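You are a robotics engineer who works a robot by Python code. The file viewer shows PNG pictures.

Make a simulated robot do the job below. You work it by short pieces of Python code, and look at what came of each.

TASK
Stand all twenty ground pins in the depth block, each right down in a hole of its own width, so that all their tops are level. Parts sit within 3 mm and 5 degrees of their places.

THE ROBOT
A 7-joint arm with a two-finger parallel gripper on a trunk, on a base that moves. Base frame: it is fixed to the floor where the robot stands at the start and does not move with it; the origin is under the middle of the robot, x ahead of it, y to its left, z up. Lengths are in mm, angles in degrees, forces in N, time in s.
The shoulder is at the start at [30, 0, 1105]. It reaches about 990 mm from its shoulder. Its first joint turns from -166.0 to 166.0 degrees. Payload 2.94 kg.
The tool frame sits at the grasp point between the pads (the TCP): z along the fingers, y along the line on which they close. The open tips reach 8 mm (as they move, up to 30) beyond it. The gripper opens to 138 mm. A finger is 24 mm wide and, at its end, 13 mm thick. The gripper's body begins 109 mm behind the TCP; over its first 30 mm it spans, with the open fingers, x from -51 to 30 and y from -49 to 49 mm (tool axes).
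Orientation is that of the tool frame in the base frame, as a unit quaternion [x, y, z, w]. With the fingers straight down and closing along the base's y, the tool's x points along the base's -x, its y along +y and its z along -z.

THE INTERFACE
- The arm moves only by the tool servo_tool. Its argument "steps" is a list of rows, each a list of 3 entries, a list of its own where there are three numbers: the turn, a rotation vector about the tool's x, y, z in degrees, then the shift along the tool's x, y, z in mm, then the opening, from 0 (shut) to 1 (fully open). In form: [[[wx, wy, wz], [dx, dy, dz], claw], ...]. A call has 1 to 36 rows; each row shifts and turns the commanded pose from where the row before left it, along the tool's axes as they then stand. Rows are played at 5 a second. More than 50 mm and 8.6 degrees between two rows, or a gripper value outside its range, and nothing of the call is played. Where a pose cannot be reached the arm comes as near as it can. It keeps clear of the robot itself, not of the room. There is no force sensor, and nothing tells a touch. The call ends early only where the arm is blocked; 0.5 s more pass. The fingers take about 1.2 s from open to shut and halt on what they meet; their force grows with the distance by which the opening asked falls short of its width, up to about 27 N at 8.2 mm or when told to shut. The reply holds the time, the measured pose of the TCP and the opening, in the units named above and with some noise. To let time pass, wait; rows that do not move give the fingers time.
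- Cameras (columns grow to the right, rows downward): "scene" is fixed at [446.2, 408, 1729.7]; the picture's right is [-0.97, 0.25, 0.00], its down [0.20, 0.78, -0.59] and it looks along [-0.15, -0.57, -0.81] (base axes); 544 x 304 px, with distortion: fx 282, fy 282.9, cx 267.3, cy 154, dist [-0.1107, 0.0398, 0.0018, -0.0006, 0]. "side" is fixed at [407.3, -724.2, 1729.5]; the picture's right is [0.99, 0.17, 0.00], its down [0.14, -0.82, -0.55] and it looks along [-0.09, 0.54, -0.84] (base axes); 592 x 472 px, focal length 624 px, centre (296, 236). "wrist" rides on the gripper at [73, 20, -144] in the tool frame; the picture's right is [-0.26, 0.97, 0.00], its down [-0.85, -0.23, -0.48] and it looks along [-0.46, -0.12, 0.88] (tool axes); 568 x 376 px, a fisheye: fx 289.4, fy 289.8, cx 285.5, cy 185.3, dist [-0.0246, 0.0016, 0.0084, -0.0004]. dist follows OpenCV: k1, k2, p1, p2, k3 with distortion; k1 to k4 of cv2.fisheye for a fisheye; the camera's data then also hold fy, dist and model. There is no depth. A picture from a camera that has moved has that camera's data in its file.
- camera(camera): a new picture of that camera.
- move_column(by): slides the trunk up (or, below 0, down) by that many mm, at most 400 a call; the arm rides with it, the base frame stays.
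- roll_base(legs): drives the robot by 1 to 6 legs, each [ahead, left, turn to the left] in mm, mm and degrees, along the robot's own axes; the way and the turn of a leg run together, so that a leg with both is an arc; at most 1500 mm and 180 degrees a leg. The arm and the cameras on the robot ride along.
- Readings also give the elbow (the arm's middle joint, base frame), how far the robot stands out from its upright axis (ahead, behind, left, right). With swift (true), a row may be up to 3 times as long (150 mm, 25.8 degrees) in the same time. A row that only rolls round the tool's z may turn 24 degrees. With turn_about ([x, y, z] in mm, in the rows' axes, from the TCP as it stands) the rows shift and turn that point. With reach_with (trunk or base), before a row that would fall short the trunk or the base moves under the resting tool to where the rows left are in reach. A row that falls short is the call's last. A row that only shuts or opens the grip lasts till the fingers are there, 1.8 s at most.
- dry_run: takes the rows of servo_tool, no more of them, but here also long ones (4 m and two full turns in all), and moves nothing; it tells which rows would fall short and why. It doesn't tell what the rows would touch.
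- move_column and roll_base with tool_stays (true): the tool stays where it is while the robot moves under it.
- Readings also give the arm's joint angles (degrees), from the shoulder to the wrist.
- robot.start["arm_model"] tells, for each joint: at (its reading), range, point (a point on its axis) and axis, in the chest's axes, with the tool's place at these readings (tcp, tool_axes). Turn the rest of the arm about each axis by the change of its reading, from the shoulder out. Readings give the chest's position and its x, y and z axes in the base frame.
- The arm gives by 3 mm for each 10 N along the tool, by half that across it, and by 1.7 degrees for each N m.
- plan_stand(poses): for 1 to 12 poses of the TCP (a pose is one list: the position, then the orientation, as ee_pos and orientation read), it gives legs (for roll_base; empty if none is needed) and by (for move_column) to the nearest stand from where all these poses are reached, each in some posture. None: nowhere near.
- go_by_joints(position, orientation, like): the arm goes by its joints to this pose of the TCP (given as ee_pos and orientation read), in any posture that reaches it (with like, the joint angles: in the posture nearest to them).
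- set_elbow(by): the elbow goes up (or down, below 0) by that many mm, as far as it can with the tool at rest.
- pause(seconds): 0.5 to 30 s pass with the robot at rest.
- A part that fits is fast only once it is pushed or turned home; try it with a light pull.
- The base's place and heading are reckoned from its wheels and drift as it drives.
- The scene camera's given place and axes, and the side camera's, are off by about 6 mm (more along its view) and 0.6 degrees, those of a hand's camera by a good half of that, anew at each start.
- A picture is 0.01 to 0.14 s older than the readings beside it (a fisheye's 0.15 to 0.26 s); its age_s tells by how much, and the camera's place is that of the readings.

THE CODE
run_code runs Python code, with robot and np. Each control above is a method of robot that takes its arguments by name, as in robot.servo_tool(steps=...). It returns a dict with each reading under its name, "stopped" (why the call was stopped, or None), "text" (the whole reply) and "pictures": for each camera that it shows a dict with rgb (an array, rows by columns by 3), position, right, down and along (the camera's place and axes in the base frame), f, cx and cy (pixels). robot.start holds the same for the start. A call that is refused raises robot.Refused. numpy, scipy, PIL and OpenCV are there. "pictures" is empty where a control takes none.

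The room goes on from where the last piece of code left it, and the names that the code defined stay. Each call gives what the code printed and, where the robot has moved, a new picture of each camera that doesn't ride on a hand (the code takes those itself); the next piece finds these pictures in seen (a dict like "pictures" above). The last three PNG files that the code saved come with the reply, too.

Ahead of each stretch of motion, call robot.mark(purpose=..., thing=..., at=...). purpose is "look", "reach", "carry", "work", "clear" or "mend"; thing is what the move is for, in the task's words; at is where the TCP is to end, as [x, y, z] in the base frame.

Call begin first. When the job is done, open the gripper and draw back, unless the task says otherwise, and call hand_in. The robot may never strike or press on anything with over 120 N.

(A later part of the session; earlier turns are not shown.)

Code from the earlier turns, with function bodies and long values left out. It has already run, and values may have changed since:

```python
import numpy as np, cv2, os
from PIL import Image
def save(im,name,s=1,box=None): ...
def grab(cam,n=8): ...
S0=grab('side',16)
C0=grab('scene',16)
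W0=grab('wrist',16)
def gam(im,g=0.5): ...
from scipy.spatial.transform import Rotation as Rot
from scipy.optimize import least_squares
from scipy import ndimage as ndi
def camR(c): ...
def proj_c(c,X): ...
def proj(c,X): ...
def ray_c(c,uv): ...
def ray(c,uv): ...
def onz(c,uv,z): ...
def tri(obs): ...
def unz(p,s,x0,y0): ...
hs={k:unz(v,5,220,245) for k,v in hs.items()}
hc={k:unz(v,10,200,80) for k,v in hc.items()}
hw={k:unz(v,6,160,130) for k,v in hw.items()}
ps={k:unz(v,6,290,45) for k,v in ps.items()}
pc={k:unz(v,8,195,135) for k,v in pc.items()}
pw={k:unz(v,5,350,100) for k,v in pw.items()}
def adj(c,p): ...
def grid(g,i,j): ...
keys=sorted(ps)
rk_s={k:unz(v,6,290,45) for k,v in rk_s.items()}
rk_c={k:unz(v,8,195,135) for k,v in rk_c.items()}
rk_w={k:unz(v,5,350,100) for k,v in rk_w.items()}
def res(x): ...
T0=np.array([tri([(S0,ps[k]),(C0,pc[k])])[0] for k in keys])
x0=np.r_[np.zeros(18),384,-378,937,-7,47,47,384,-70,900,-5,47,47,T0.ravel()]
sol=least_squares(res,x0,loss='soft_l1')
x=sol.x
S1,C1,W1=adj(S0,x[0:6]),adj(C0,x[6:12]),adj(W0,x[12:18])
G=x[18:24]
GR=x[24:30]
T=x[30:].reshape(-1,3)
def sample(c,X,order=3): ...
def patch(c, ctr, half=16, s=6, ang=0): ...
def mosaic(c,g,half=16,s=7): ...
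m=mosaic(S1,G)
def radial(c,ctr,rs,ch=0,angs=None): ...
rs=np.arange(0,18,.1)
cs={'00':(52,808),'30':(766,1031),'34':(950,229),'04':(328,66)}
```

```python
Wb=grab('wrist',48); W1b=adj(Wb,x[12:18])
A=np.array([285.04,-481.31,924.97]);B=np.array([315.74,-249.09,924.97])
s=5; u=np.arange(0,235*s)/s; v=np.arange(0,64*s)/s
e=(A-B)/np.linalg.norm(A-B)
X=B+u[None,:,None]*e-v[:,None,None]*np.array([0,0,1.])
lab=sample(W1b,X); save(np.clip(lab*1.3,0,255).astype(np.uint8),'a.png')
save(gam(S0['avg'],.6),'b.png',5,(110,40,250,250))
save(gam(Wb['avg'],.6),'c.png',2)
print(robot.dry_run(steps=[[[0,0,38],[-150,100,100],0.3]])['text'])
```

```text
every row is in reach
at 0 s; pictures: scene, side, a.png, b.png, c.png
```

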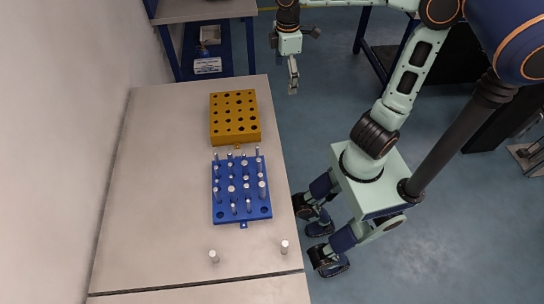

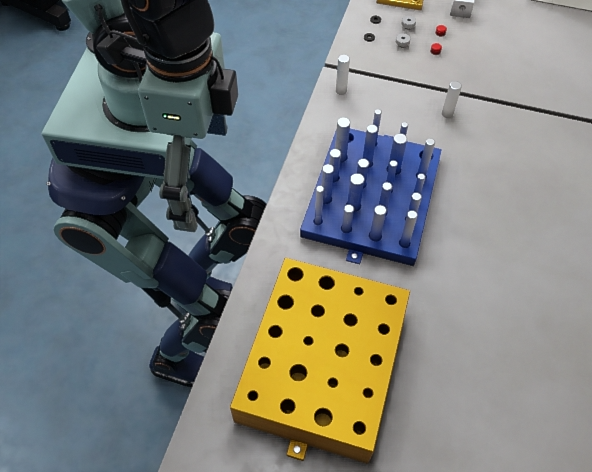

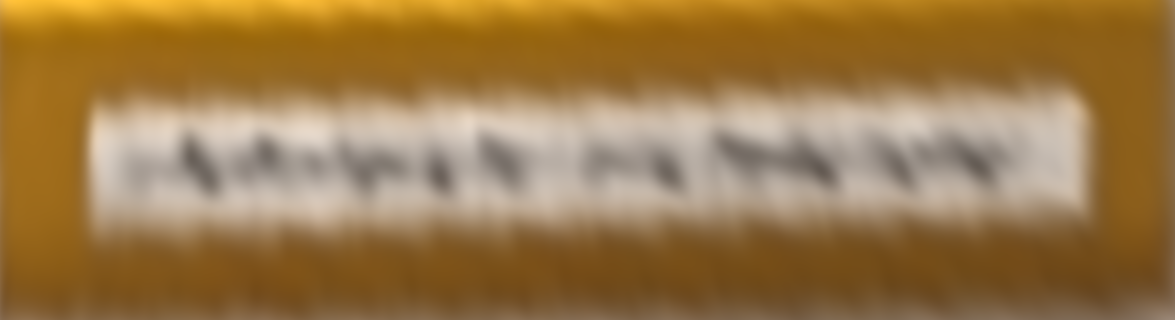

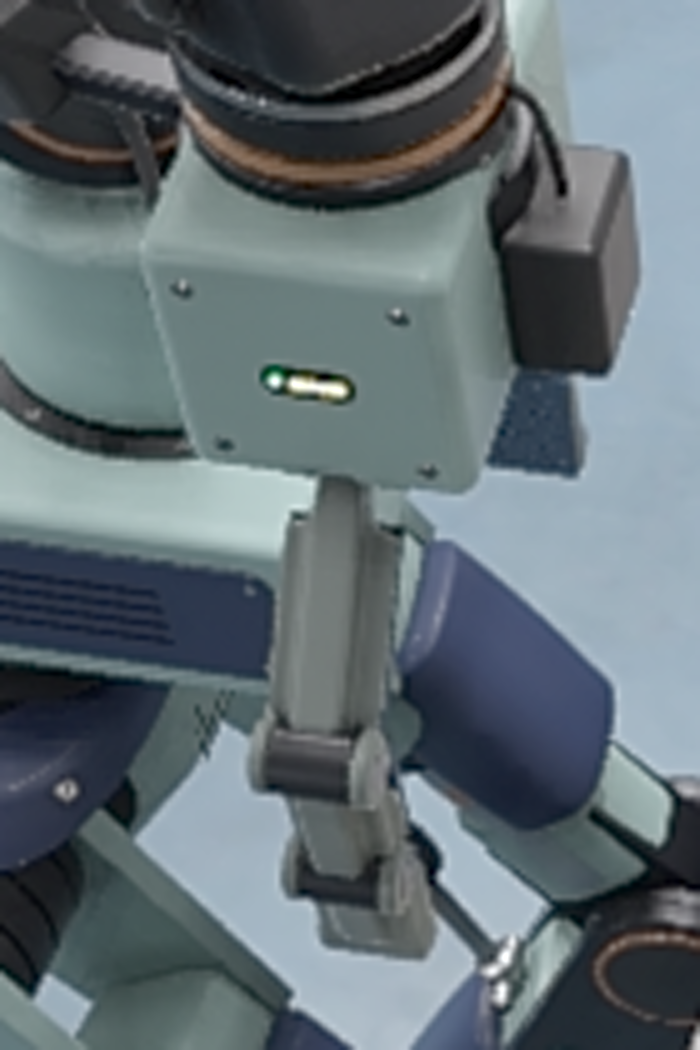

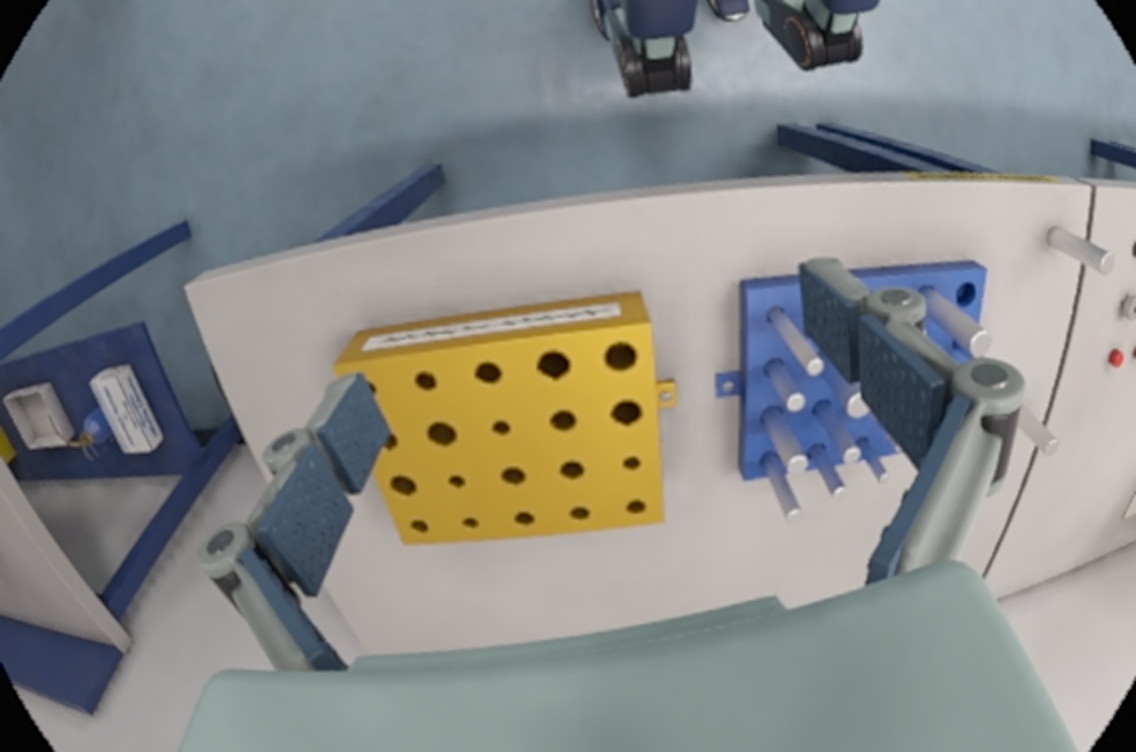

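```python
R0=np.diag([-1.,1,-1])
def Ryaw(psi): return Rot.from_euler('z',psi,degrees=True).as_matrix()@R0
PSI=-52.2; RG=Ryaw(PSI)
ST=dict(p=np.array(robot.start['ee_pos'],float),R=Rot.from_quat(robot.start['orientation']).as_matrix(),claw=1.0,last=robot.start)
LOG=[]
def rows_from(poses):
    p,R=ST['p'].copy(),ST['R'].copy(); rows=[]
    for q,Q,c in poses:
        w=np.degrees(Rot.from_matrix(R.T@Q).as_rotvec()); d=R.T@(q-p)
        rows.append([[float(a) for a in w],[float(a) for a in d],float(np.clip(c,0,1))]); p,R=np.array(q,float),Q
    return rows
def play(poses,verbose=True):
    rows=rows_from(poses); r=robot.servo_tool(steps=rows)
    ST['p'],ST['R'],ST['claw']=np.array(poses[-1][0],float),poses[-1][1],poses[-1][2]; ST['last']=r
    mp=np.array(r['ee_pos']); mR=Rot.from_quat(r['orientation']).as_matrix()
    er=np.degrees(Rot.from_matrix(mR@ST['R'].T).as_rotvec())
    LOG.append(dict(cmd=ST['p'].copy(),R=ST['R'].copy(),r={k:v for k,v in r.items() if k!='pictures'}))
    if verbose or r['stopped']: print('t',r['time'],'n',len(rows),'pos',mp,'err',mp-ST['p'],'rot',er,'open',r['opening'],'stopped',r['stopped'])
    return r
def line(p1,R1=None,claw=None,n=None,vmax=42):
    p0,Ra,c0=ST['p'],ST['R'],ST['claw']; R1=Ra if R1 is None else R1; claw=c0 if claw is None else claw
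    w=Rot.from_matrix(R1@Ra.T).as_rotvec(); p1=np.array(p1,float)
    if n is None: n=max(2,int(np.ceil(1.5*max(np.linalg.norm(p1-p0)/vmax,np.degrees(np.linalg.norm(w))/8))))
    t=np.arange(1,n+1)/n; s=3*t**2-2*t**3
    return [(p0+(p1-p0)*a,Rot.from_rotvec(w*a).as_matrix()@Ra,c0+(claw-c0)*min(1,b*1.3)) for a,b in zip(s,t)]
VIEWS=[]
def wview(n=12):
    q=grab('wrist',n); r=ST['last']; q['ee']=np.array(r['ee_pos']); q['eR']=Rot.from_quat(r['orientation']).as_matrix(); q['open']=r['opening']; q['cmd']=ST['p'].copy(); q['cmdR']=ST['R'].copy()
    VIEWS.append(q); return q
W0['ee']=np.array(robot.start['ee_pos']); W0['eR']=ST['R'].copy()
PT={k:t.copy() for k,t in zip(keys,T)}
tgt=PT[(0,1)]+[0,0,90]
ps_=line(tgt,RG,34/138)
print(robot.dry_run(steps=rows_from(ps_))['text'])
robot.mark(purpose='reach',thing='ground pin',at=[float(a) for a in PT[(0,1)]])
r=play(ps_); print(r['text'])
V1=wview(16); save(gam(V1['avg'],.7),'a.png',2)
print({k:v for k,v in V1.items() if k not in('rgb','avg')})
```

```text
every row is in reach
t 2.5 n 10 pos [ 355.3 -100.4 1052.5] err [-1.28  0.19 -1.33] rot [-0.31 -0.1  -0.11] open 34.5 stopped None
time: 2.5
ee_pos: [355.3, -100.4, 1052.5]
orientation: [0.441, 0.898, -0.002, 0.002]
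opening: 34.5
joint angles: [-25.4, -3.2, -41.2, 121.8, -2.6, 60.5, 37.8]
elbow: [42.7, -17.5, 1466.2]
joints allow a turn about the tool's z of: [130.0, -210.0]
trunk travel left (down, up): [-325.0, 129.0]
robot x, y, heading: [0.7, 3.0, -0.0]
stands out: [412.0, 283.0, 283.0, 283.0]
chest position: [0.4, -0.7, 1104.2]
chest axes: [[1.0, 0.0, 0.0002], [0.0, 1.0, 0.0], [-0.0002, 0.0, 1.0]]
{'position': array([ 327.8,  -31.1, 1196.2]), 'right': array([0.92, 0.38, 0.  ]), 'down': array([ 0.34, -0.81,  0.48]), 'along': array([ 0.18, -0.44, -0.88]), 'f': 289.4, 'cx': 285.5, 'cy': 185.3, 'fy': 289.8, 'dist': array([-0.02,  0.  ,  0.01, -0.  ]), 'model': 'fisheye', 'age_s': 0.231, 'std': np.float32(4.703923), 'poss': array([[ 327.8,  -31.1, 1196.2],
       [ 327.8,  -31.1, 1196.2],
       [ 327.8,  -31.1, 1196.2],
       [ 327.8,  -31.1, 1196.2],
       [ 327.8,  -31.1, 1196.2],
       [ 327.8,  -31.1, 1196.2],
       [ 327.8,  -31.1, 1196.2],
       [ 327.8,  -31.1, 1196.2],
       [ 327.8,  -31.1, 1196.2],
       [ 327.8,  -31.1, 1196.2],
       [ 327.8,  -31.1, 1196.2],
       [ 327.8,  -31.1, 1196.2],
       [ 327.8,  -31.1, 1196.2],
       [ 327.8,  -31.1, 1196.2],
       [ 327.8,  -31.1, 1196.2],
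       [ 327.8,  -31.1, 1196.2]]), 'ee': array([ 355.3, -100.4, 1052.5]), 'eR': array([[-0.61,  0.79,  0.  ],
       [ 0.79,  0.61, -0.01],
       [-0.01, -0.  , -1.  ]]), 'open': 34.5, 'cmd': array([ 356.58, -100.59, 1053.83]), 'cmdR': array([[-0.61,  0.79,  0.  ],
       [ 0.79,  0.61, -0.  ],
       [-0.  ,  0.  , -1.  ]])}
at 2 s; pictures: scene, side, a.png
```

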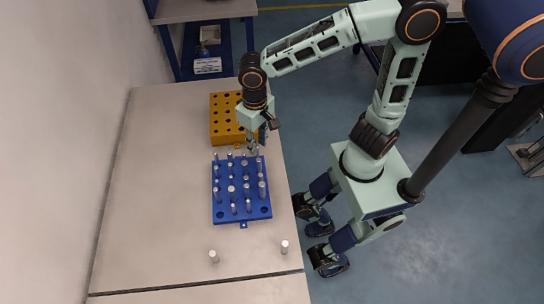

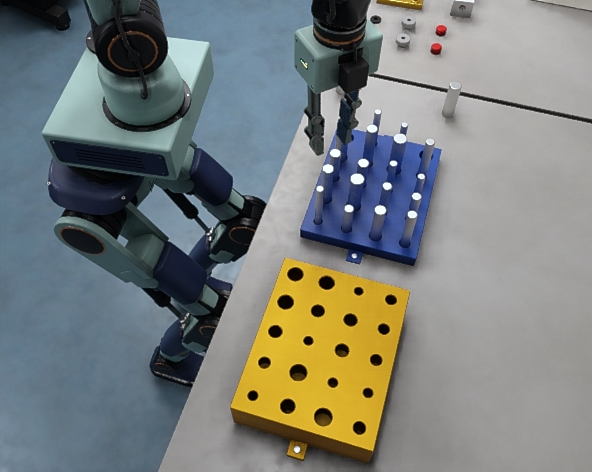

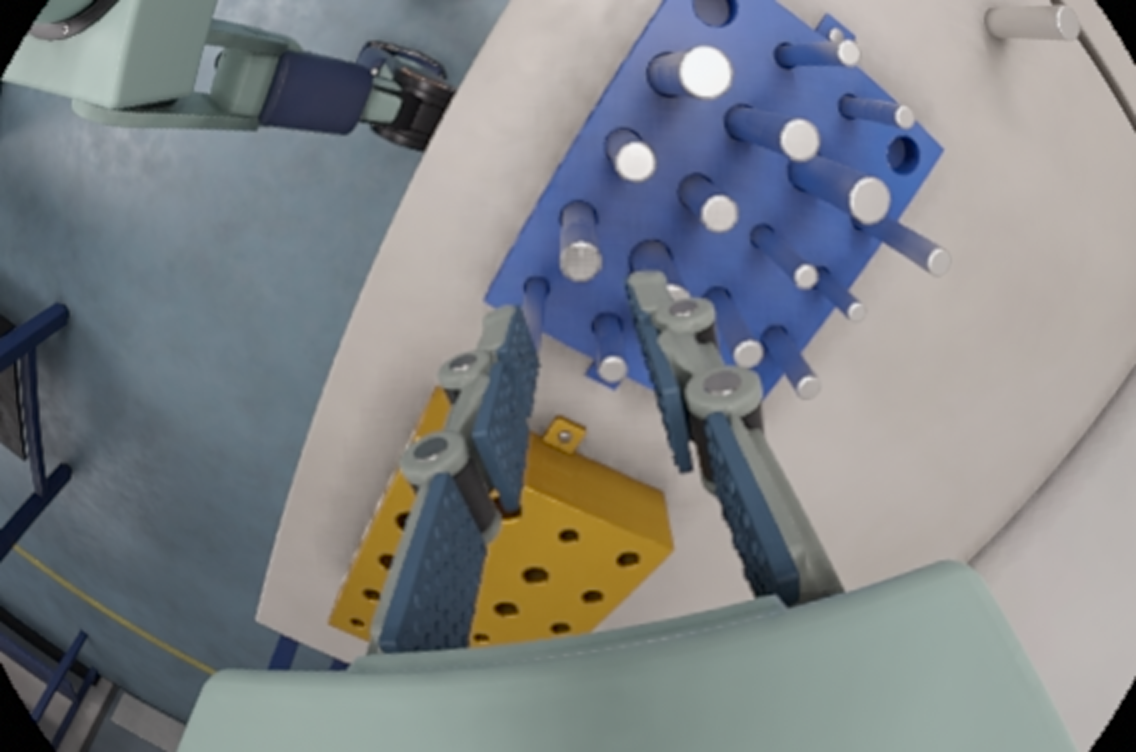

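```python
V1b=grab('wrist',24); V1['avg']=(V1['avg']*16+V1b['avg']*24)/40
def overlay(c,pts,name,s=4,box=None,g=.7,col=(255,0,0),uvs=None):
    im=gam(c['avg'],g); box=box or (0,0,im.shape[1],im.shape[0])
    im=cv2.resize(im[box[1]:box[3],box[0]:box[2]],None,fx=s,fy=s,interpolation=cv2.INTER_CUBIC)
    uv=proj(c,np.array(pts)) if uvs is None else uvs
    for u in uv:
        p=((u-box[:2]+.5)*s-.5); cv2.circle(im,(int(round(p[0]*4)),int(round(p[1]*4))),6,col,-1,cv2.LINE_AA,2)
    Image.fromarray(im).save(name)
overlay(V1,list(PT.values()),'a.png',5,(230,0,490,230))
overlay(V1,[grid(G,i,j) for i in range(4) for j in range(5)],'b.png',6,(155,125,400,335))
S2=grab('side',8); save(gam(S2['avg'],.7),'c.png',8,(285,10,395,170))
```

```text
at 2 s; pictures: a.png, b.png, c.png
```

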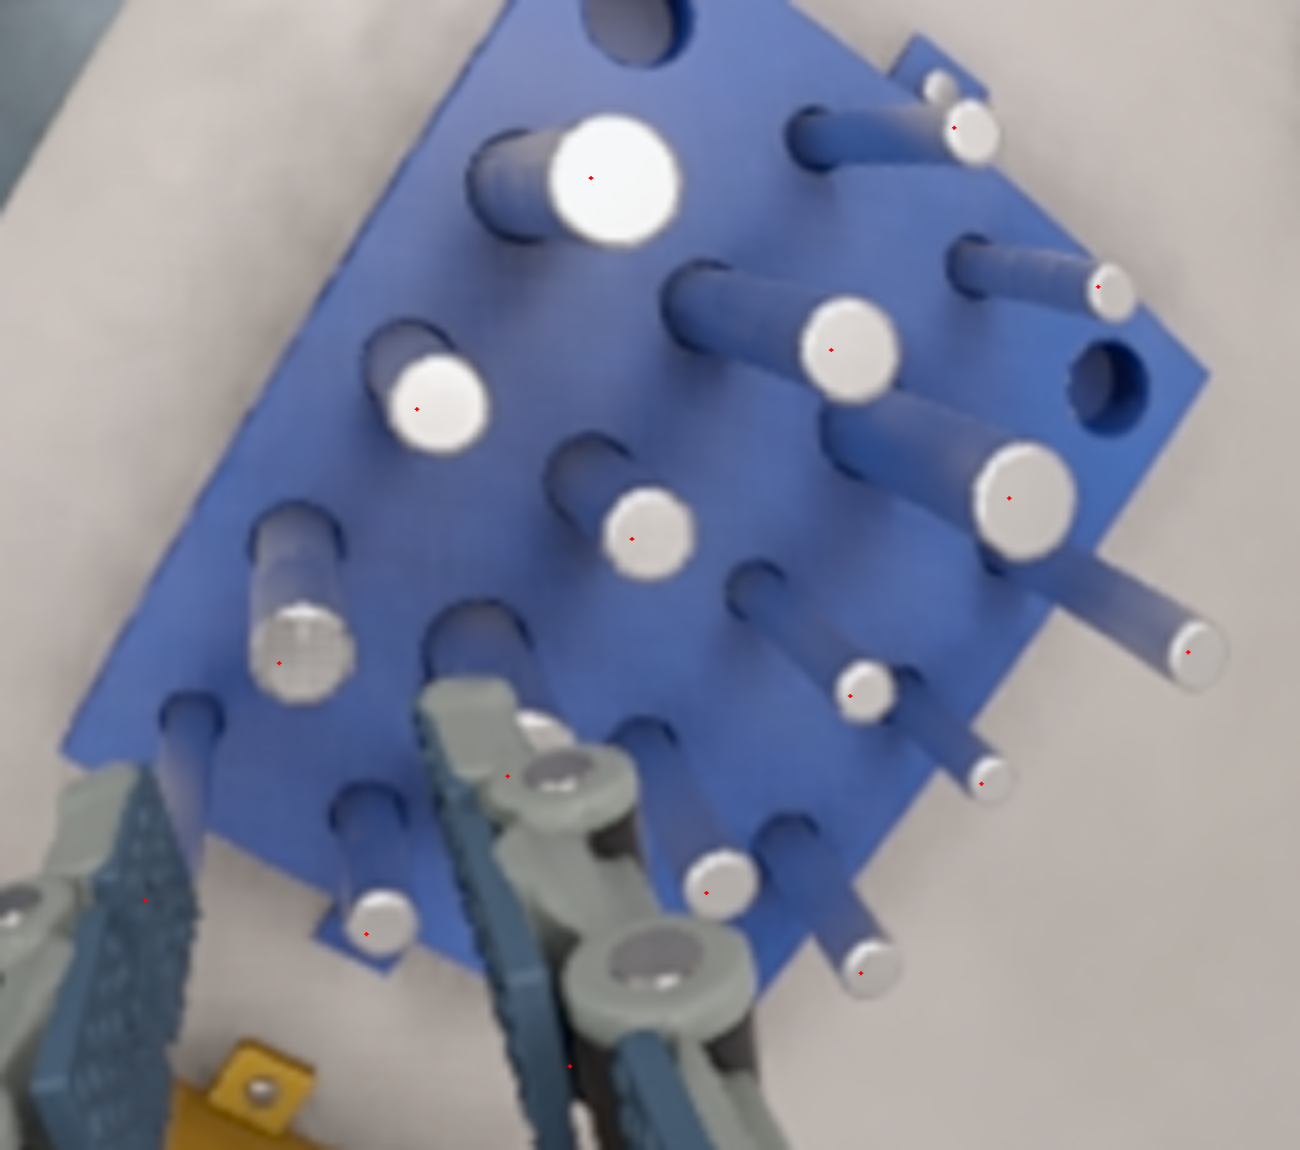

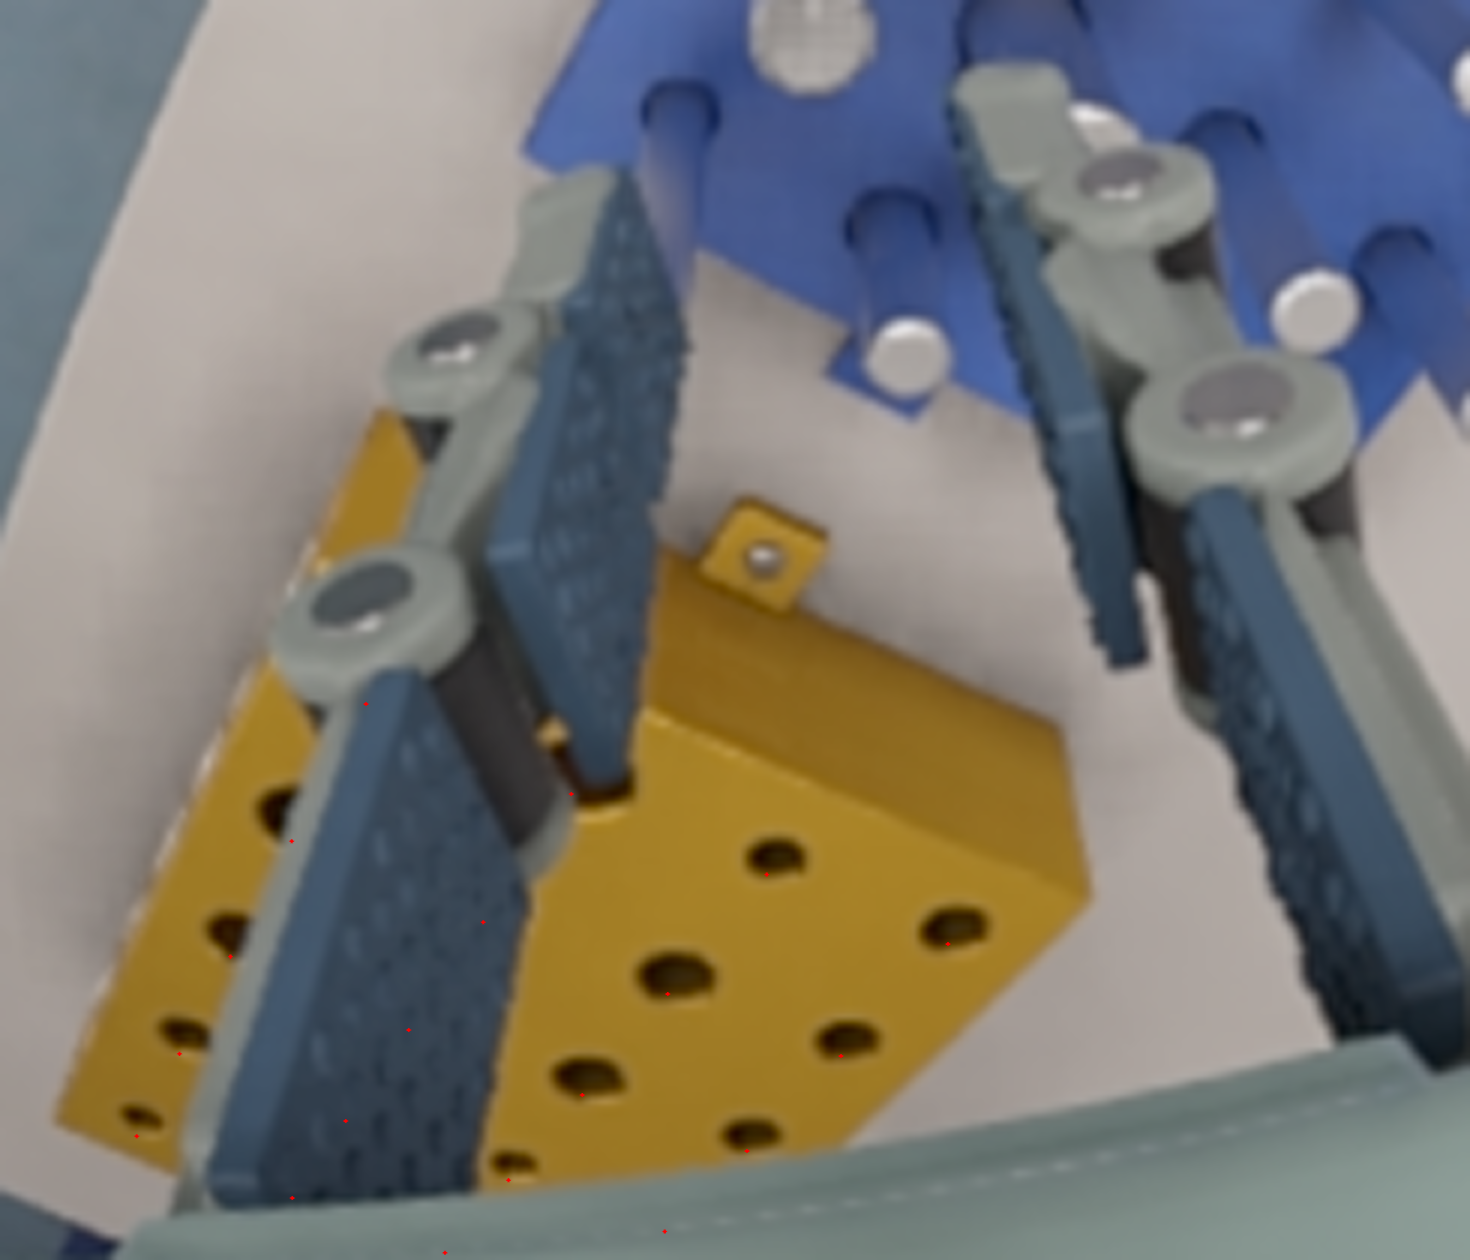

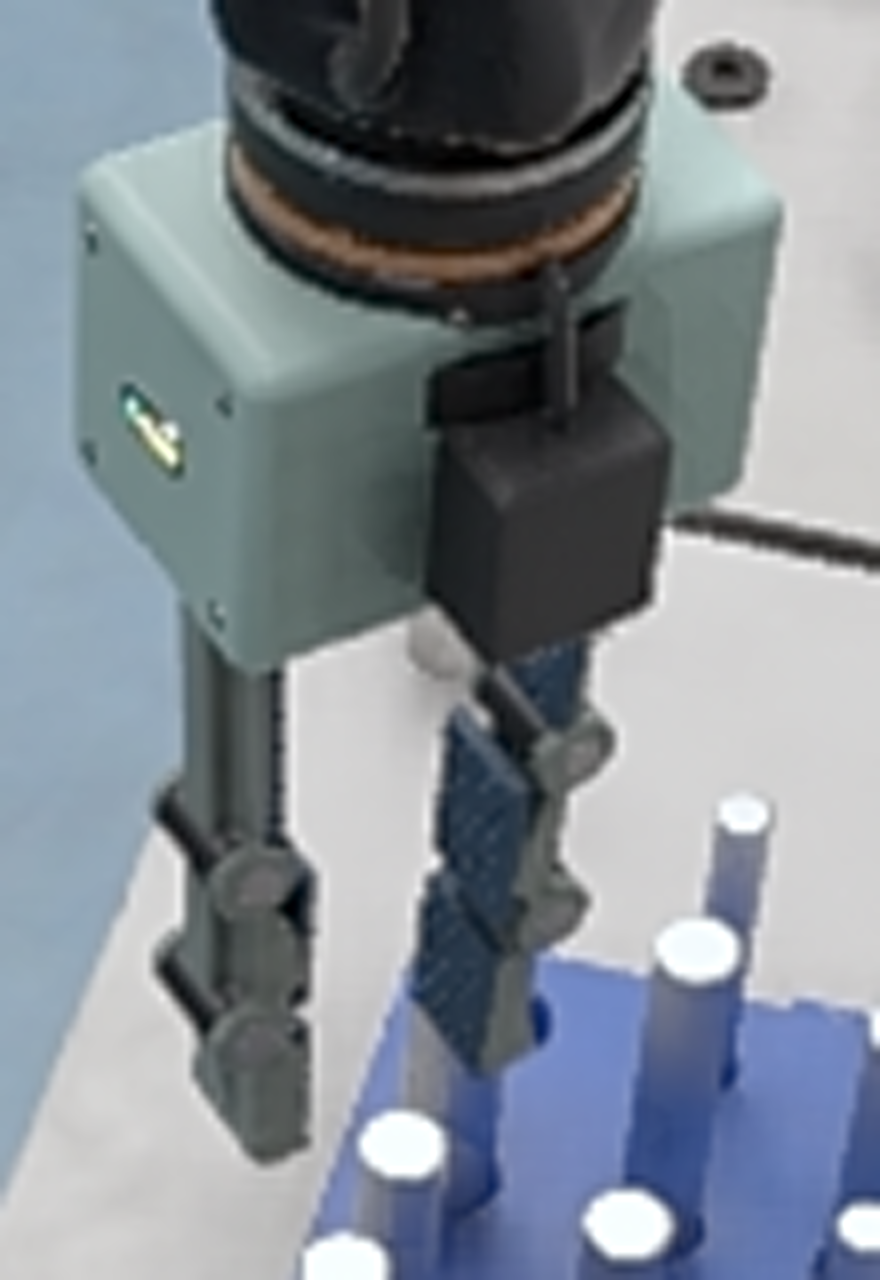

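```python
# width class and length level of each pin
PIN={(3,2):(0,0),(2,4):(0,1),(2,2):(0,2),(1,4):(0,3),(0,0):(0,4),(1,0):(1,0),(3,1):(1,1),(2,1):(1,2),(3,0):(1,3),(3,3):(1,4),
     (1,2):(2,0),(0,2):(2,1),(2,0):(2,2),(0,1):(2,3),(1,3):(2,4),(3,4):(3,0),(0,4):(3,1),(1,1):(3,2),(2,3):(3,3),(0,3):(3,4)}
HCL={(0,4):3,(1,4):3,(0,3):3,(1,1):3,(2,0):3,(1,3):2,(2,3):2,(0,2):2,(2,2):2,(1,0):2,(3,4):1,(3,3):1,(3,2):1,(0,1):1,(3,0):1,(2,4):0,(1,2):0,(2,1):0,(3,1):0,(0,0):0}
PD=[11,14,17,21]; HD=[13.2,16.2,19.2,23.2]
def fitcirc(c,ctr,r0,sign,win=2.5,ch=(0,1),nang=48,it=2,minrel=.25):
    # sign=+1: brighter outside (hole); -1: brighter inside (pin top)
    ctr=np.array(ctr,float); angs=np.linspace(0,2*np.pi,nang,endpoint=False); r=r0
    for n in range(it):
        rs=np.arange(r0-win,r0+win,.08)
        X=np.stack([ctr[0]+np.outer(np.cos(angs),rs),ctr[1]+np.outer(np.sin(angs),rs),np.full((nang,len(rs)),ctr[2])],-1)
        p=sample(c,X)[...,list(ch)].mean(-1); g=sign*ndi.gaussian_filter1d(p,2,axis=1,order=1,mode='nearest')
        k=g.argmax(1); st=g.max(1); ok=(k>1)&(k<len(rs)-2)&(st>minrel*np.percentile(st,75))
        if ok.sum()<nang*.4: return None
        P_=X[np.arange(nang),k][ok,:2]
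        s=least_squares(lambda q:np.hypot(*(P_-q[:2]).T)-q[2],np.r_[ctr[:2],r],loss='cauchy',f_scale=.25)
        ctr[:2]=s.x[:2]; r=s.x[2]; win=min(win,2.)
    return dict(X=ctr,r=r,rms=np.median(np.abs(s.fun)),frac=(np.abs(s.fun)<.5).sum()/nang,uv=proj(c,ctr)[0])
p1={(0,3):(615,180),(1,4):(972,131),(2,4):(1111,292),(1,3):(850,350),(2,3):(1024,502),(3,3):(1197,654),(0,2):(440,404),(1,2):(649,534),(2,2):(865,691),(3,2):(992,780),(0,1):(303,654),(1,0):(382,923),(2,1):(721,885),(3,1):(872,968)}
p1={k:unz(v,5,230,0) for k,v in p1.items()}
for k,v in p1.items():
    f=fitcirc(V1,onz(V1,v,PT[k][2])[0],PD[PIN[k][0]]/2,-1,win=2)
    print(k,PIN[k],None if f is None else (f['uv']-v,round(2*f['r'],2),round(f['rms'],2),round(f['frac'],2)))
h1={(2,4):(776,857),(3,4):(954,927),(2,3):(676,976),(3,3):(847,1039),(2,2):(589,1077),(3,2):(752,1134),(2,1):(514,1163),(0,0):(141,1117)}
h1={k:unz(v,6,155,125) for k,v in h1.items()}
rk1={(3,4):unz((1109,388),5,230,0)}
OBS=[dict(c=S0,kind='side',h=hs,p=ps,rk=rk_s),dict(c=C0,kind='scene',h=hc,p=pc,rk=rk_c),dict(c=W0,kind='w',h=hw,p=pw,rk=rk_w),dict(c=V1,kind='w',h=h1,p=p1,rk=rk1)]
def BA(OBS,init=None,sp=.4,sr=.12,verbose=True):
    nw=sum(o['kind']=='w' for o in OBS)
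    def unpack(x): return x[0:6],x[6:12],x[12:18],x[18:24],x[24:30],x[30:32],x[32:92].reshape(-1,3),x[92:].reshape(-1,6)
    def cams(x):
        a,b,he,g,gr,lv,T,pe=unpack(x); out=[];n=0
        for o in OBS:
            if o['kind']=='side': out.append(adj(o['c'],a))
            elif o['kind']=='scene': out.append(adj(o['c'],b))
            else: out.append(wcam(o['c'],he,pe[n])); n+=1
        return out
    def res(x):
        a,b,he,g,gr,lv,T,pe=unpack(x); r=[]
        for o,c in zip(OBS,cams(x)):
            sg=o.get('s',.25)
            if o['h']: r.append(((proj(c,np.array([grid(g,*k) for k in o['h']]))-np.array(list(o['h'].values())))/sg).ravel())
            if o['p']: r.append(((proj(c,np.array([T[keys.index(k)] for k in o['p']]))-np.array(list(o['p'].values())))/(sg*1.2)).ravel())
            if o.get('rk'): r.append(((proj(c,np.array([grid(gr,*k) for k in o['rk']]))-np.array(list(o['rk'].values())))/.35).ravel())
        r+=[a[:3]/4,a[3:]/.4,b[:3]/4,b[3:]/.4,he[:3]/2.2,he[3:]/.25,(pe[:,:3]/sp).ravel(),(pe[:,3:]/sr).ravel(),[(g[4]-g[5])/.02,(gr[4]-gr[5])/.02]]
        for k,t in zip(keys,T):
            if k not in((0,4),(3,4)): r.append((t-grid(gr,*k))[:2]/.7); r.append([(t[2]-lv[0]-lv[1]*PIN[k][1])/.2])
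        return np.concatenate(r)
    x0=np.r_[np.zeros(18),G,GR,940,8,np.array([PT[k] for k in keys]).ravel(),np.zeros(6*nw)]
    if init is not None: x0[:len(init)]=init[:len(x0)]
    sol=least_squares(res,x0,loss='soft_l1',x_scale='jac'); a,b,he,g,gr,lv,T,pe=unpack(sol.x)
    sd=np.sqrt(np.diag(np.linalg.inv(sol.jac.T@sol.jac)))
    if verbose:
        print('rms',np.sqrt(np.mean(sol.fun**2)),'\nside',a,'\nscene',b,'\nhe',he,sd[12:18],'\nG',g,sd[18:24],'\nGR',gr,'lv',lv,'\npe',pe)
    return dict(x=sol.x,side=a,scene=b,he=he,G=g,GR=gr,lv=lv,T=dict(zip(keys,T)),pe=pe,cams=cams(sol.x))
def wcam(c,he,pe=np.zeros(6)):
    # he: shift in tool axes, turn in camera axes; pe: error of the pose reading about the TCP, base axes
    q=dict(c); E=Rot.from_rotvec(np.radians(pe[3:])).as_matrix()
    R=E@camR(c)@Rot.from_rotvec(np.radians(he[3:6])).as_matrix()
    q['position']=c['ee']+pe[:3]+E@(c['position']+c['eR']@he[:3]-c['ee']); q['right'],q['down'],q['along']=R.T
    q['tp']=c['ee']+pe[:3]; q['tR']=E@c['eR']; return q
B=BA(OBS)
for k in keys: print(k,B['T'][k],B['T'][k]-grid(B['GR'],*k))
for c in (W0,V1): print(c['eR'].T@(c['position']-c['ee']), c['eR'].T@camR(c))
```

```text
(0, 3) (3, 4) (array([-0.21, -0.08]), np.float64(20.04), np.float64(0.12), np.float64(1.0))
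(1, 4) (0, 3) (array([-0.07,  0.05]), np.float64(10.32), np.float64(0.14), np.float64(0.96))
(2, 4) (0, 1) (array([0.31, 0.07]), np.float64(10.86), np.float64(0.13), np.float64(0.9))
(1, 3) (2, 4) (array([ 0.07, -0.12]), np.float64(16.8), np.float64(0.1), np.float64(0.98))
(2, 3) (3, 3) (array([ 0.27, -0.18]), np.float64(21.19), np.float64(0.1), np.float64(1.0))
(3, 3) (1, 4) (array([-0.57, -0.3 ]), np.float64(11.97), np.float64(0.08), np.float64(0.52))
(0, 2) (2, 1) (array([-0.34, -0.02]), np.float64(16.25), np.float64(0.11), np.float64(0.98))
(1, 2) (2, 0) (array([ 0.03, -0.07]), np.float64(16.69), np.float64(0.16), np.float64(0.98))
(2, 2) (0, 2) (array([-0.02,  0.12]), np.float64(11.29), np.float64(0.14), np.float64(1.0))
(3, 2) (0, 0) (array([-0.64, -0.51]), np.float64(8.88), np.float64(0.04), np.float64(0.56))
(0, 1) (2, 3) (array([-0.83, -0.08]), np.float64(16.87), np.float64(0.25), np.float64(0.75))
(1, 0) (1, 0) (array([-0.03, -0.  ]), np.float64(13.86), np.float64(0.09), np.float64(0.96))
(2, 1) (1, 2) (array([-0.01,  0.04]), np.float64(14.49), np.float64(0.15), np.float64(1.0))
(3, 1) (1, 1) (array([-0.74, -0.66]), np.float64(11.08), np.float64(0.08), np.float64(0.52))
rms 0.513454269666846 
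side [ 1.53  2.37 -9.82 -0.02  0.42  0.06] 
scene [ 8.83  4.01  0.63 -0.72 -0.27  0.28] 
he [ 1.58 -1.89 -1.03 -0.44  0.16 -0.08] [1.67 1.45 2.33 0.14 0.15 0.19] 
G [ 395.31 -377.14  923.69   -7.31   47.68   47.68] [0.95 0.88 3.11 0.21 0.22 0.22] 
GR [435.59 -61.9  883.98  -7.3   47.57  47.56] lv [938.46   7.91] 
pe [[-0.05 -0.04 -0.08  0.08 -0.03 -0.08]
 [-0.   -0.01  0.11 -0.06  0.02  0.23]]
(0, 0) [ 352.67 -147.07  970.1 ] [-0.05  0.12 86.12]
(0, 1) [358.89 -99.94 962.21] [ 0.12  0.07 78.24]
(0, 2) [364.72 -52.69 946.4 ] [-0.1   0.14 62.42]
(0, 3) [370.74  -5.55 970.16] [-0.12  0.1  86.18]
(0, 4) [349.92 180.17 940.45] [-26.99 138.64  56.47]
(1, 0) [ 399.96 -153.19  938.5 ] [ 0.05  0.05 54.52]
(1, 1) [ 406.   -105.92  954.3 ] [ 0.05  0.13 70.32]
(1, 2) [411.91 -58.87 938.46] [-0.09  0.01 54.48]
(1, 3) [417.94 -11.75 970.11] [-0.11 -0.05 86.13]
(1, 4) [423.7  35.4 962.2] [-0.39 -0.08 78.22]
(2, 0) [ 446.96 -158.94  954.22] [-0.13  0.34 70.24]
(2, 1) [ 453.26 -112.11  954.31] [ 0.12 -0.01 70.33]
(2, 2) [459.16 -64.87 954.31] [-0.02  0.06 70.33]
(2, 3) [465.12 -17.87 962.21] [-0.11 -0.12 78.23]
(2, 4) [470.96  29.21 946.34] [-0.31 -0.23 62.36]
(3, 0) [ 493.96 -165.3   962.12] [-0.31  0.03 78.14]
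(3, 1) [ 500.26 -118.14  946.33] [-0.06  0.01 62.35]
(3, 2) [506.26 -70.82 938.45] [-0.1   0.15 54.47]
(3, 3) [512.19 -23.64 970.05] [-0.22  0.15 86.07]
(3, 4) [555.04 154.27 932.32] [ 36.58 130.88  48.35]
[  72.11   19.9  -143.14] [[-0.26 -0.85 -0.46]
 [ 0.96 -0.23 -0.12]
 [ 0.   -0.47  0.88]]
[  70.88   20.34 -144.12] [[-0.26 -0.85 -0.46]
 [ 0.97 -0.23 -0.12]
 [-0.   -0.47  0.88]]
at 2 s; pictures: none, as the robot has not moved
```

```python
np.set_printoptions(precision=3)
RCT=W0['eR'].T@camR(W0); PCT=W0['eR'].T@(W0['position']-W0['ee'])
print(RCT,PCT)
Rt=camR(V1)@RCT.T; print('implied',V1['position']-Rt@PCT-ST['p'],np.degrees(Rot.from_matrix(Rt@ST['R'].T).as_rotvec()))
print(repr(V1['right']),repr(V1['down']),repr(V1['along']))
V1n=robot.camera(camera='wrist'); print(V1n['taken'],V1n['pictures']['wrist']['position'])
save(gam(Wb['avg'],.6),'a.png',7,(385,115,530,260))
save(gam(Wb['avg'],.6),'b.png',7,(85,175,215,310))
```

```text
[[-0.262 -0.849 -0.458]
 [ 0.965 -0.231 -0.125]
 [ 0.    -0.475  0.88 ]] [  72.114   19.9   -143.145]
implied [-0.192  0.056 -0.621] [-0.099 -0.06  -0.028]
array([0.924, 0.384, 0.   ]) array([ 0.337, -0.812,  0.476]) array([ 0.183, -0.44 , -0.879])
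 [ 327.8  -31.1 1196.2]
at 2 s; pictures: a.png, b.png
```

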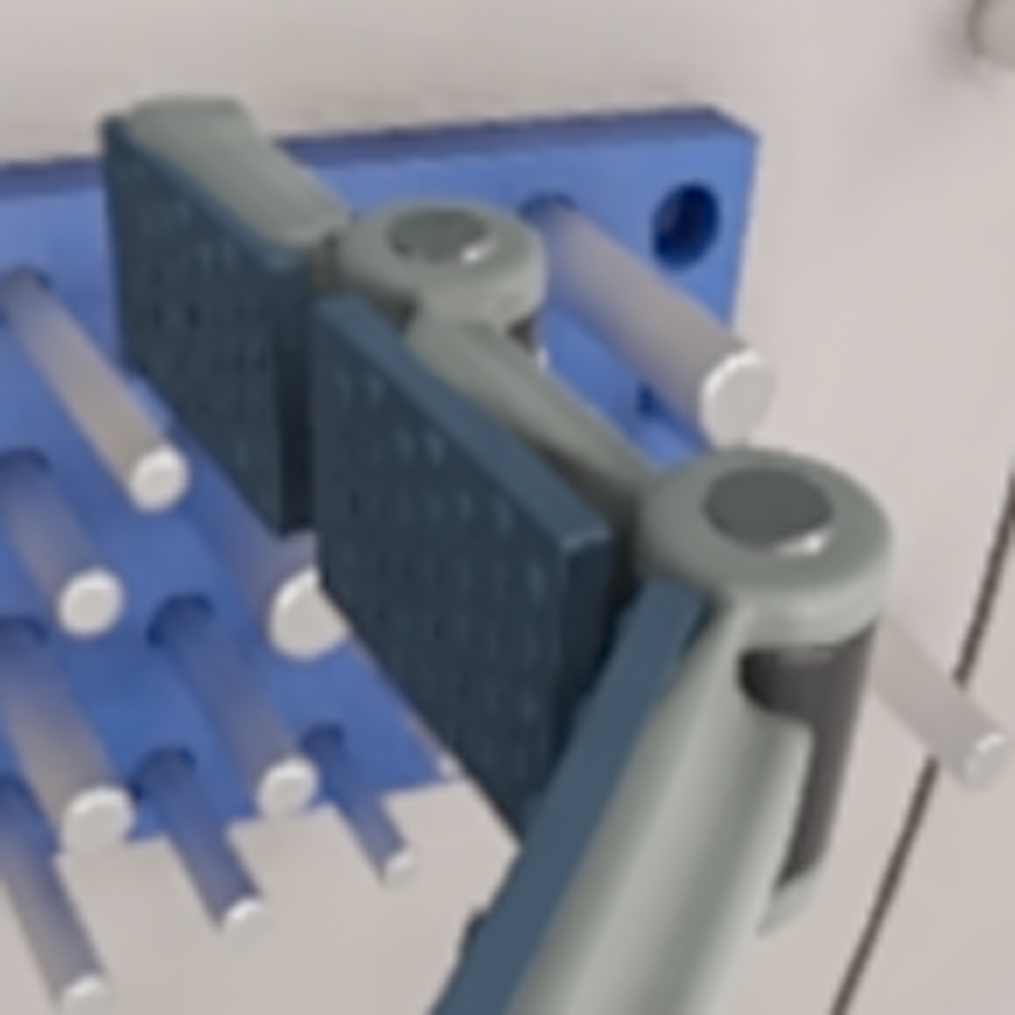

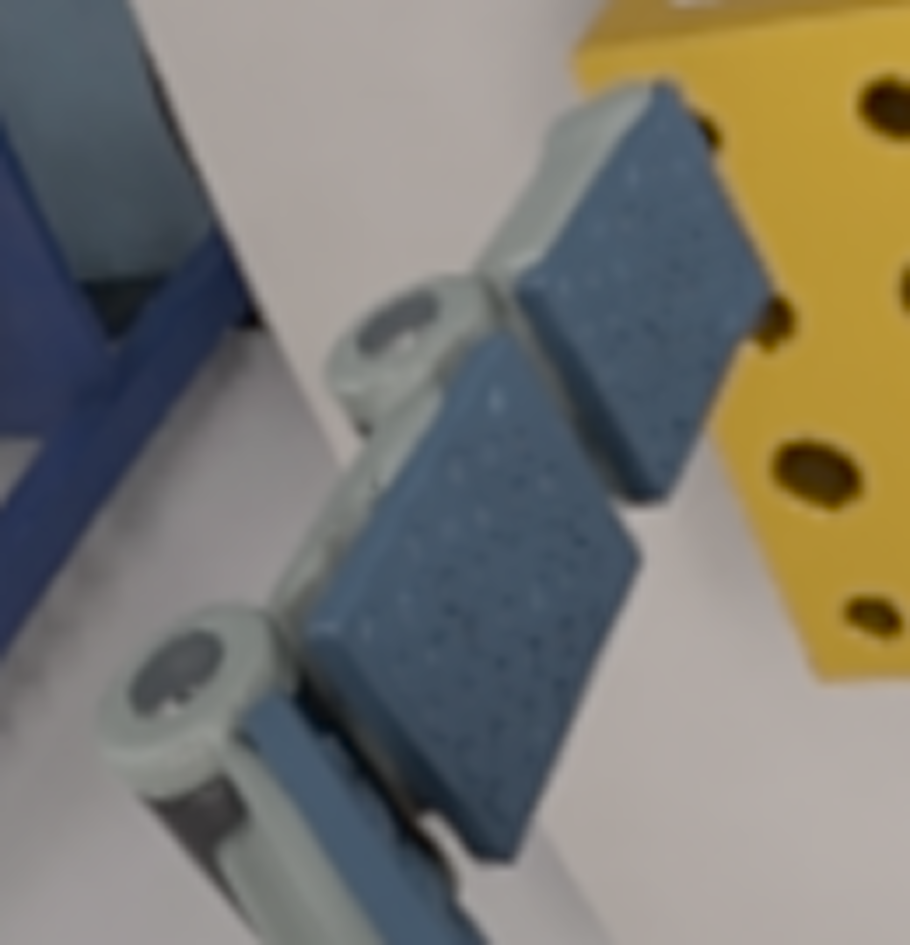

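```python
PCT=np.array([72.8,19.8,-143.8])
def settool(c):
    c['eR']=camR(c)@RCT.T; c['ee']=c['position']-c['eR']@PCT; return c
for c in (W0,V1): settool(c); print(c['ee'],np.degrees(Rot.from_matrix(c['eR']@R0.T).as_rotvec()))
def toolcam(he):
    c={k:W0[k] for k in('f','fy','cx','cy','dist','model')}; c['position']=PCT+he[:3]
    c['right'],c['down'],c['along']=(RCT@Rot.from_rotvec(np.radians(he[3:6])).as_matrix()).T; return c
L_=lambda p:unz(p,7,85,175); R_=lambda p:unz(p,7,385,115); M_=lambda p:unz(p,6,155,125)
FO=[('big',138,-1,L_((176,672))),('big',138,1,R_((769,506))),('big',34.5,-1,M_((362,594))),('big',34.5,1,M_((1237,400))),
    ('sm',138,-1,L_((397,324))),('sm',138,1,R_((440,234))),('sm',34.5,-1,M_((459,338))),('sm',34.5,1,M_((1120,174))),
    ('tf',138,-1,L_((670,82))),('tf',138,1,R_((101,120))),('tf',34.5,-1,M_((630,170))),('tf',34.5,1,M_((950,92))),
    ('tr',138,-1,L_((777,290))),('tr',138,1,R_((118,354))),('tr',34.5,-1,M_((690,345)))]
def fres(he,f):
    c=toolcam(he); r=[]
    for nm,w,sg,uv in FO:
        dz=f[7] if w<100 else 0; w=w+(f[9] if w<100 else f[10])
        X=dict(big=(f[0],sg*(w/2+f[1]),f[2]+dz),sm=(f[3],sg*(w/2+f[4]),f[5]+dz),tf=(f[8],sg*w/2,f[6]+dz),tr=(-f[8],sg*w/2,f[6]+dz))[nm]
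        r.append((proj(c,np.array(X))[0]-uv)/(.3 if nm in('big','sm') else .7))
    r.append([(f[8]-11.7)/.5,f[9]/.7,f[10]/.7,(f[6]-8)/1.])
    return np.concatenate(r)
f0=np.array([15,18,-60,14,14,-25,8,15,12,0,0.])
s=least_squares(lambda x:np.r_[fres(x[:6],x[6:]),x[:3]/2.2,(x[3:6]-B['he'][3:])/.15],np.r_[B['he'],f0],loss='soft_l1')
print(s.x[:6],s.x[6:]); print(s.fun); print(np.sqrt(np.diag(np.linalg.inv(s.jac.T@s.jac))))
```

```text
[ 221.187 -276.8   1140.046] [ 0.    -0.115 -0.   ]
[ 356.891 -101.021 1052.551] [ -0.064  -0.101 -52.228]
[ 3.117 -3.032 -1.263 -0.394  0.215 -0.   ] [ 13.001  14.08  -67.261  13.239  12.973 -28.136   8.232  21.107  11.381   0.503  -0.283]
[ 0.143 -0.247  0.086  0.131 -0.105  1.943 -0.386 -0.986  0.151  0.034  0.157 -0.194 -0.087 -0.336  0.015  0.464  0.907  0.002  0.225  0.721  0.117 -0.597
 -1.276 -0.921 -0.893 -1.215  1.446  1.569 -0.022  0.246 -0.639  0.719 -0.404  0.232  1.417 -1.378 -0.574  0.307  0.349  0.562]
[0.712 0.335 1.341 0.153 0.115 0.05  0.665 0.529 1.337 0.631 0.526 1.472 0.981 0.347 0.256 0.605 0.741]
at 2 s; pictures: none, as the robot has not moved
```

```python
FP=s.x[6:].copy()
def BA(OBS,init=None,sp=.25,sr=.08,verbose=True):
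    nw=sum(o['kind']=='w' for o in OBS)
    def unpack(x): return x[0:6],x[6:12],x[12:18],x[18:24],x[24:30],x[30:32],x[32:92].reshape(-1,3),x[92:103],x[103:].reshape(-1,6)
    def cams(x):
        a,b,he,g,gr,lv,T,f,pe=unpack(x); out=[];n=0
        for o in OBS:
            if o['kind']=='side': out.append(adj(o['c'],a))
            elif o['kind']=='scene': out.append(adj(o['c'],b))
            else: out.append(wcam(o['c'],he,pe[n])); n+=1
        return out
    def res(x):
        a,b,he,g,gr,lv,T,f,pe=unpack(x); r=[]
        for o,c in zip(OBS,cams(x)):
            sg=o.get('s',.25)
            if o['h']: r.append(((proj(c,np.array([grid(g,*k) for k in o['h']]))-np.array(list(o['h'].values())))/sg).ravel())
            if o['p']: r.append(((proj(c,np.array([T[keys.index(k)] for k in o['p']]))-np.array(list(o['p'].values())))/(sg*1.2)).ravel())
            if o.get('rk'): r.append(((proj(c,np.array([grid(gr,*k) for k in o['rk']]))-np.array(list(o['rk'].values())))/.35).ravel())
        r+=[a[:3]/4,a[3:]/.4,b[:3]/4,b[3:]/.4,he[:3]/2.5,he[3:]/.3,(pe[:,:3]/sp).ravel(),(pe[:,3:]/sr).ravel(),[(g[4]-g[5])/.02,(gr[4]-gr[5])/.02],fres(he,f)]
        for k,t in zip(keys,T):
            if k not in((0,4),(3,4)): r.append((t-grid(gr,*k))[:2]/.4); r.append([(t[2]-lv[0]-lv[1]*PIN[k][1])/.15])
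        return np.concatenate(r)
    x0=np.r_[np.zeros(18),G,GR,940,8,np.array([PT[k] for k in keys]).ravel(),FP,np.zeros(6*nw)]
    if init is not None: n=min(len(init),len(x0)); x0[:n]=init[:n]
    sol=least_squares(res,x0,loss='soft_l1',x_scale='jac',max_nfev=25); a,b,he,g,gr,lv,T,f,pe=unpack(sol.x)
    sd=np.sqrt(np.diag(np.linalg.inv(sol.jac.T@sol.jac)))
    if verbose:
        print('rms',np.sqrt(np.mean(sol.fun**2)),'\nside',a,'\nscene',b,'\nhe',he,sd[12:18],'\nG',g,sd[18:24],'\nGR',gr,'lv',lv,'\nf',f,'\npe',pe)
    return dict(x=sol.x,side=a,scene=b,he=he,G=g,GR=gr,lv=lv,T=dict(zip(keys,T)),pe=pe,f=f,cams=cams(sol.x))
B=BA(OBS)
c=B['cams'][3]; print(c['tp'],B['T'][(0,1)],c['tR'].T@(B['T'][(0,1)]-c['tp']))
```

```text
rms 0.5638981839086069 
side [ 0.82   0.067 -8.703  0.046  0.413  0.029] 
scene [ 7.74   6.053  2.296 -0.707 -0.28   0.246] 
he [ 3.278 -3.185 -1.4   -0.432  0.289 -0.016] [0.642 0.284 1.256 0.118 0.092 0.047] 
G [ 394.333 -377.632  923.062   -7.278   47.81    47.808] [0.589 0.578 1.458 0.099 0.122 0.122] 
GR [434.517 -61.326 883.512  -7.26   47.731  47.729] lv [937.967   7.934] 
f [ 13.018  14.132 -67.355  13.193  13.049 -28.146   8.097  21.085  11.383   0.419  -0.225] 
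pe [[-0.104  0.09  -0.026  0.029  0.005 -0.01 ]
 [ 0.084 -0.106  0.033 -0.089  0.029  0.252]]
[ 356.974 -101.127 1052.584] [357.551 -99.541 961.776] [ 1.16   1.575 90.802]
at 2 s; pictures: none, as the robot has not moved
```

```python
OFF=np.array([0.3,-0.45,-1.25])
def wview(n=12):
    q=settool(grab('wrist',n)); r=ST['last']; q['open']=r['opening']; q['cmd']=ST['p'].copy(); q['cmdR']=ST['R'].copy()
    print('  implied-cmd',q['ee']-ST['p'],np.degrees(Rot.from_matrix(q['eR']@ST['R'].T).as_rotvec()))
    VIEWS.append(q); return q
k=(0,1); tgt=B['T'][k]+[0,0,5]-OFF
robot.mark(purpose='reach',thing='ground pin',at=[float(a) for a in tgt])
r=play(line(tgt,n=5))
V2=wview(16)
overlay(wcam(V2,B['he']),list(B['T'].values()),'a.png',3,(130,0,530,376))
```

```text
t 3.9 n 5 pos [355.4 -98.6 964.6] err [-1.851  0.491 -3.426] rot [-0.103  0.05  -0.008] open 34.5 stopped None
  implied-cmd [ 0.138 -0.975 -1.854] [-0.164  0.056  0.208]
at 4 s; pictures: scene, side, a.png
```

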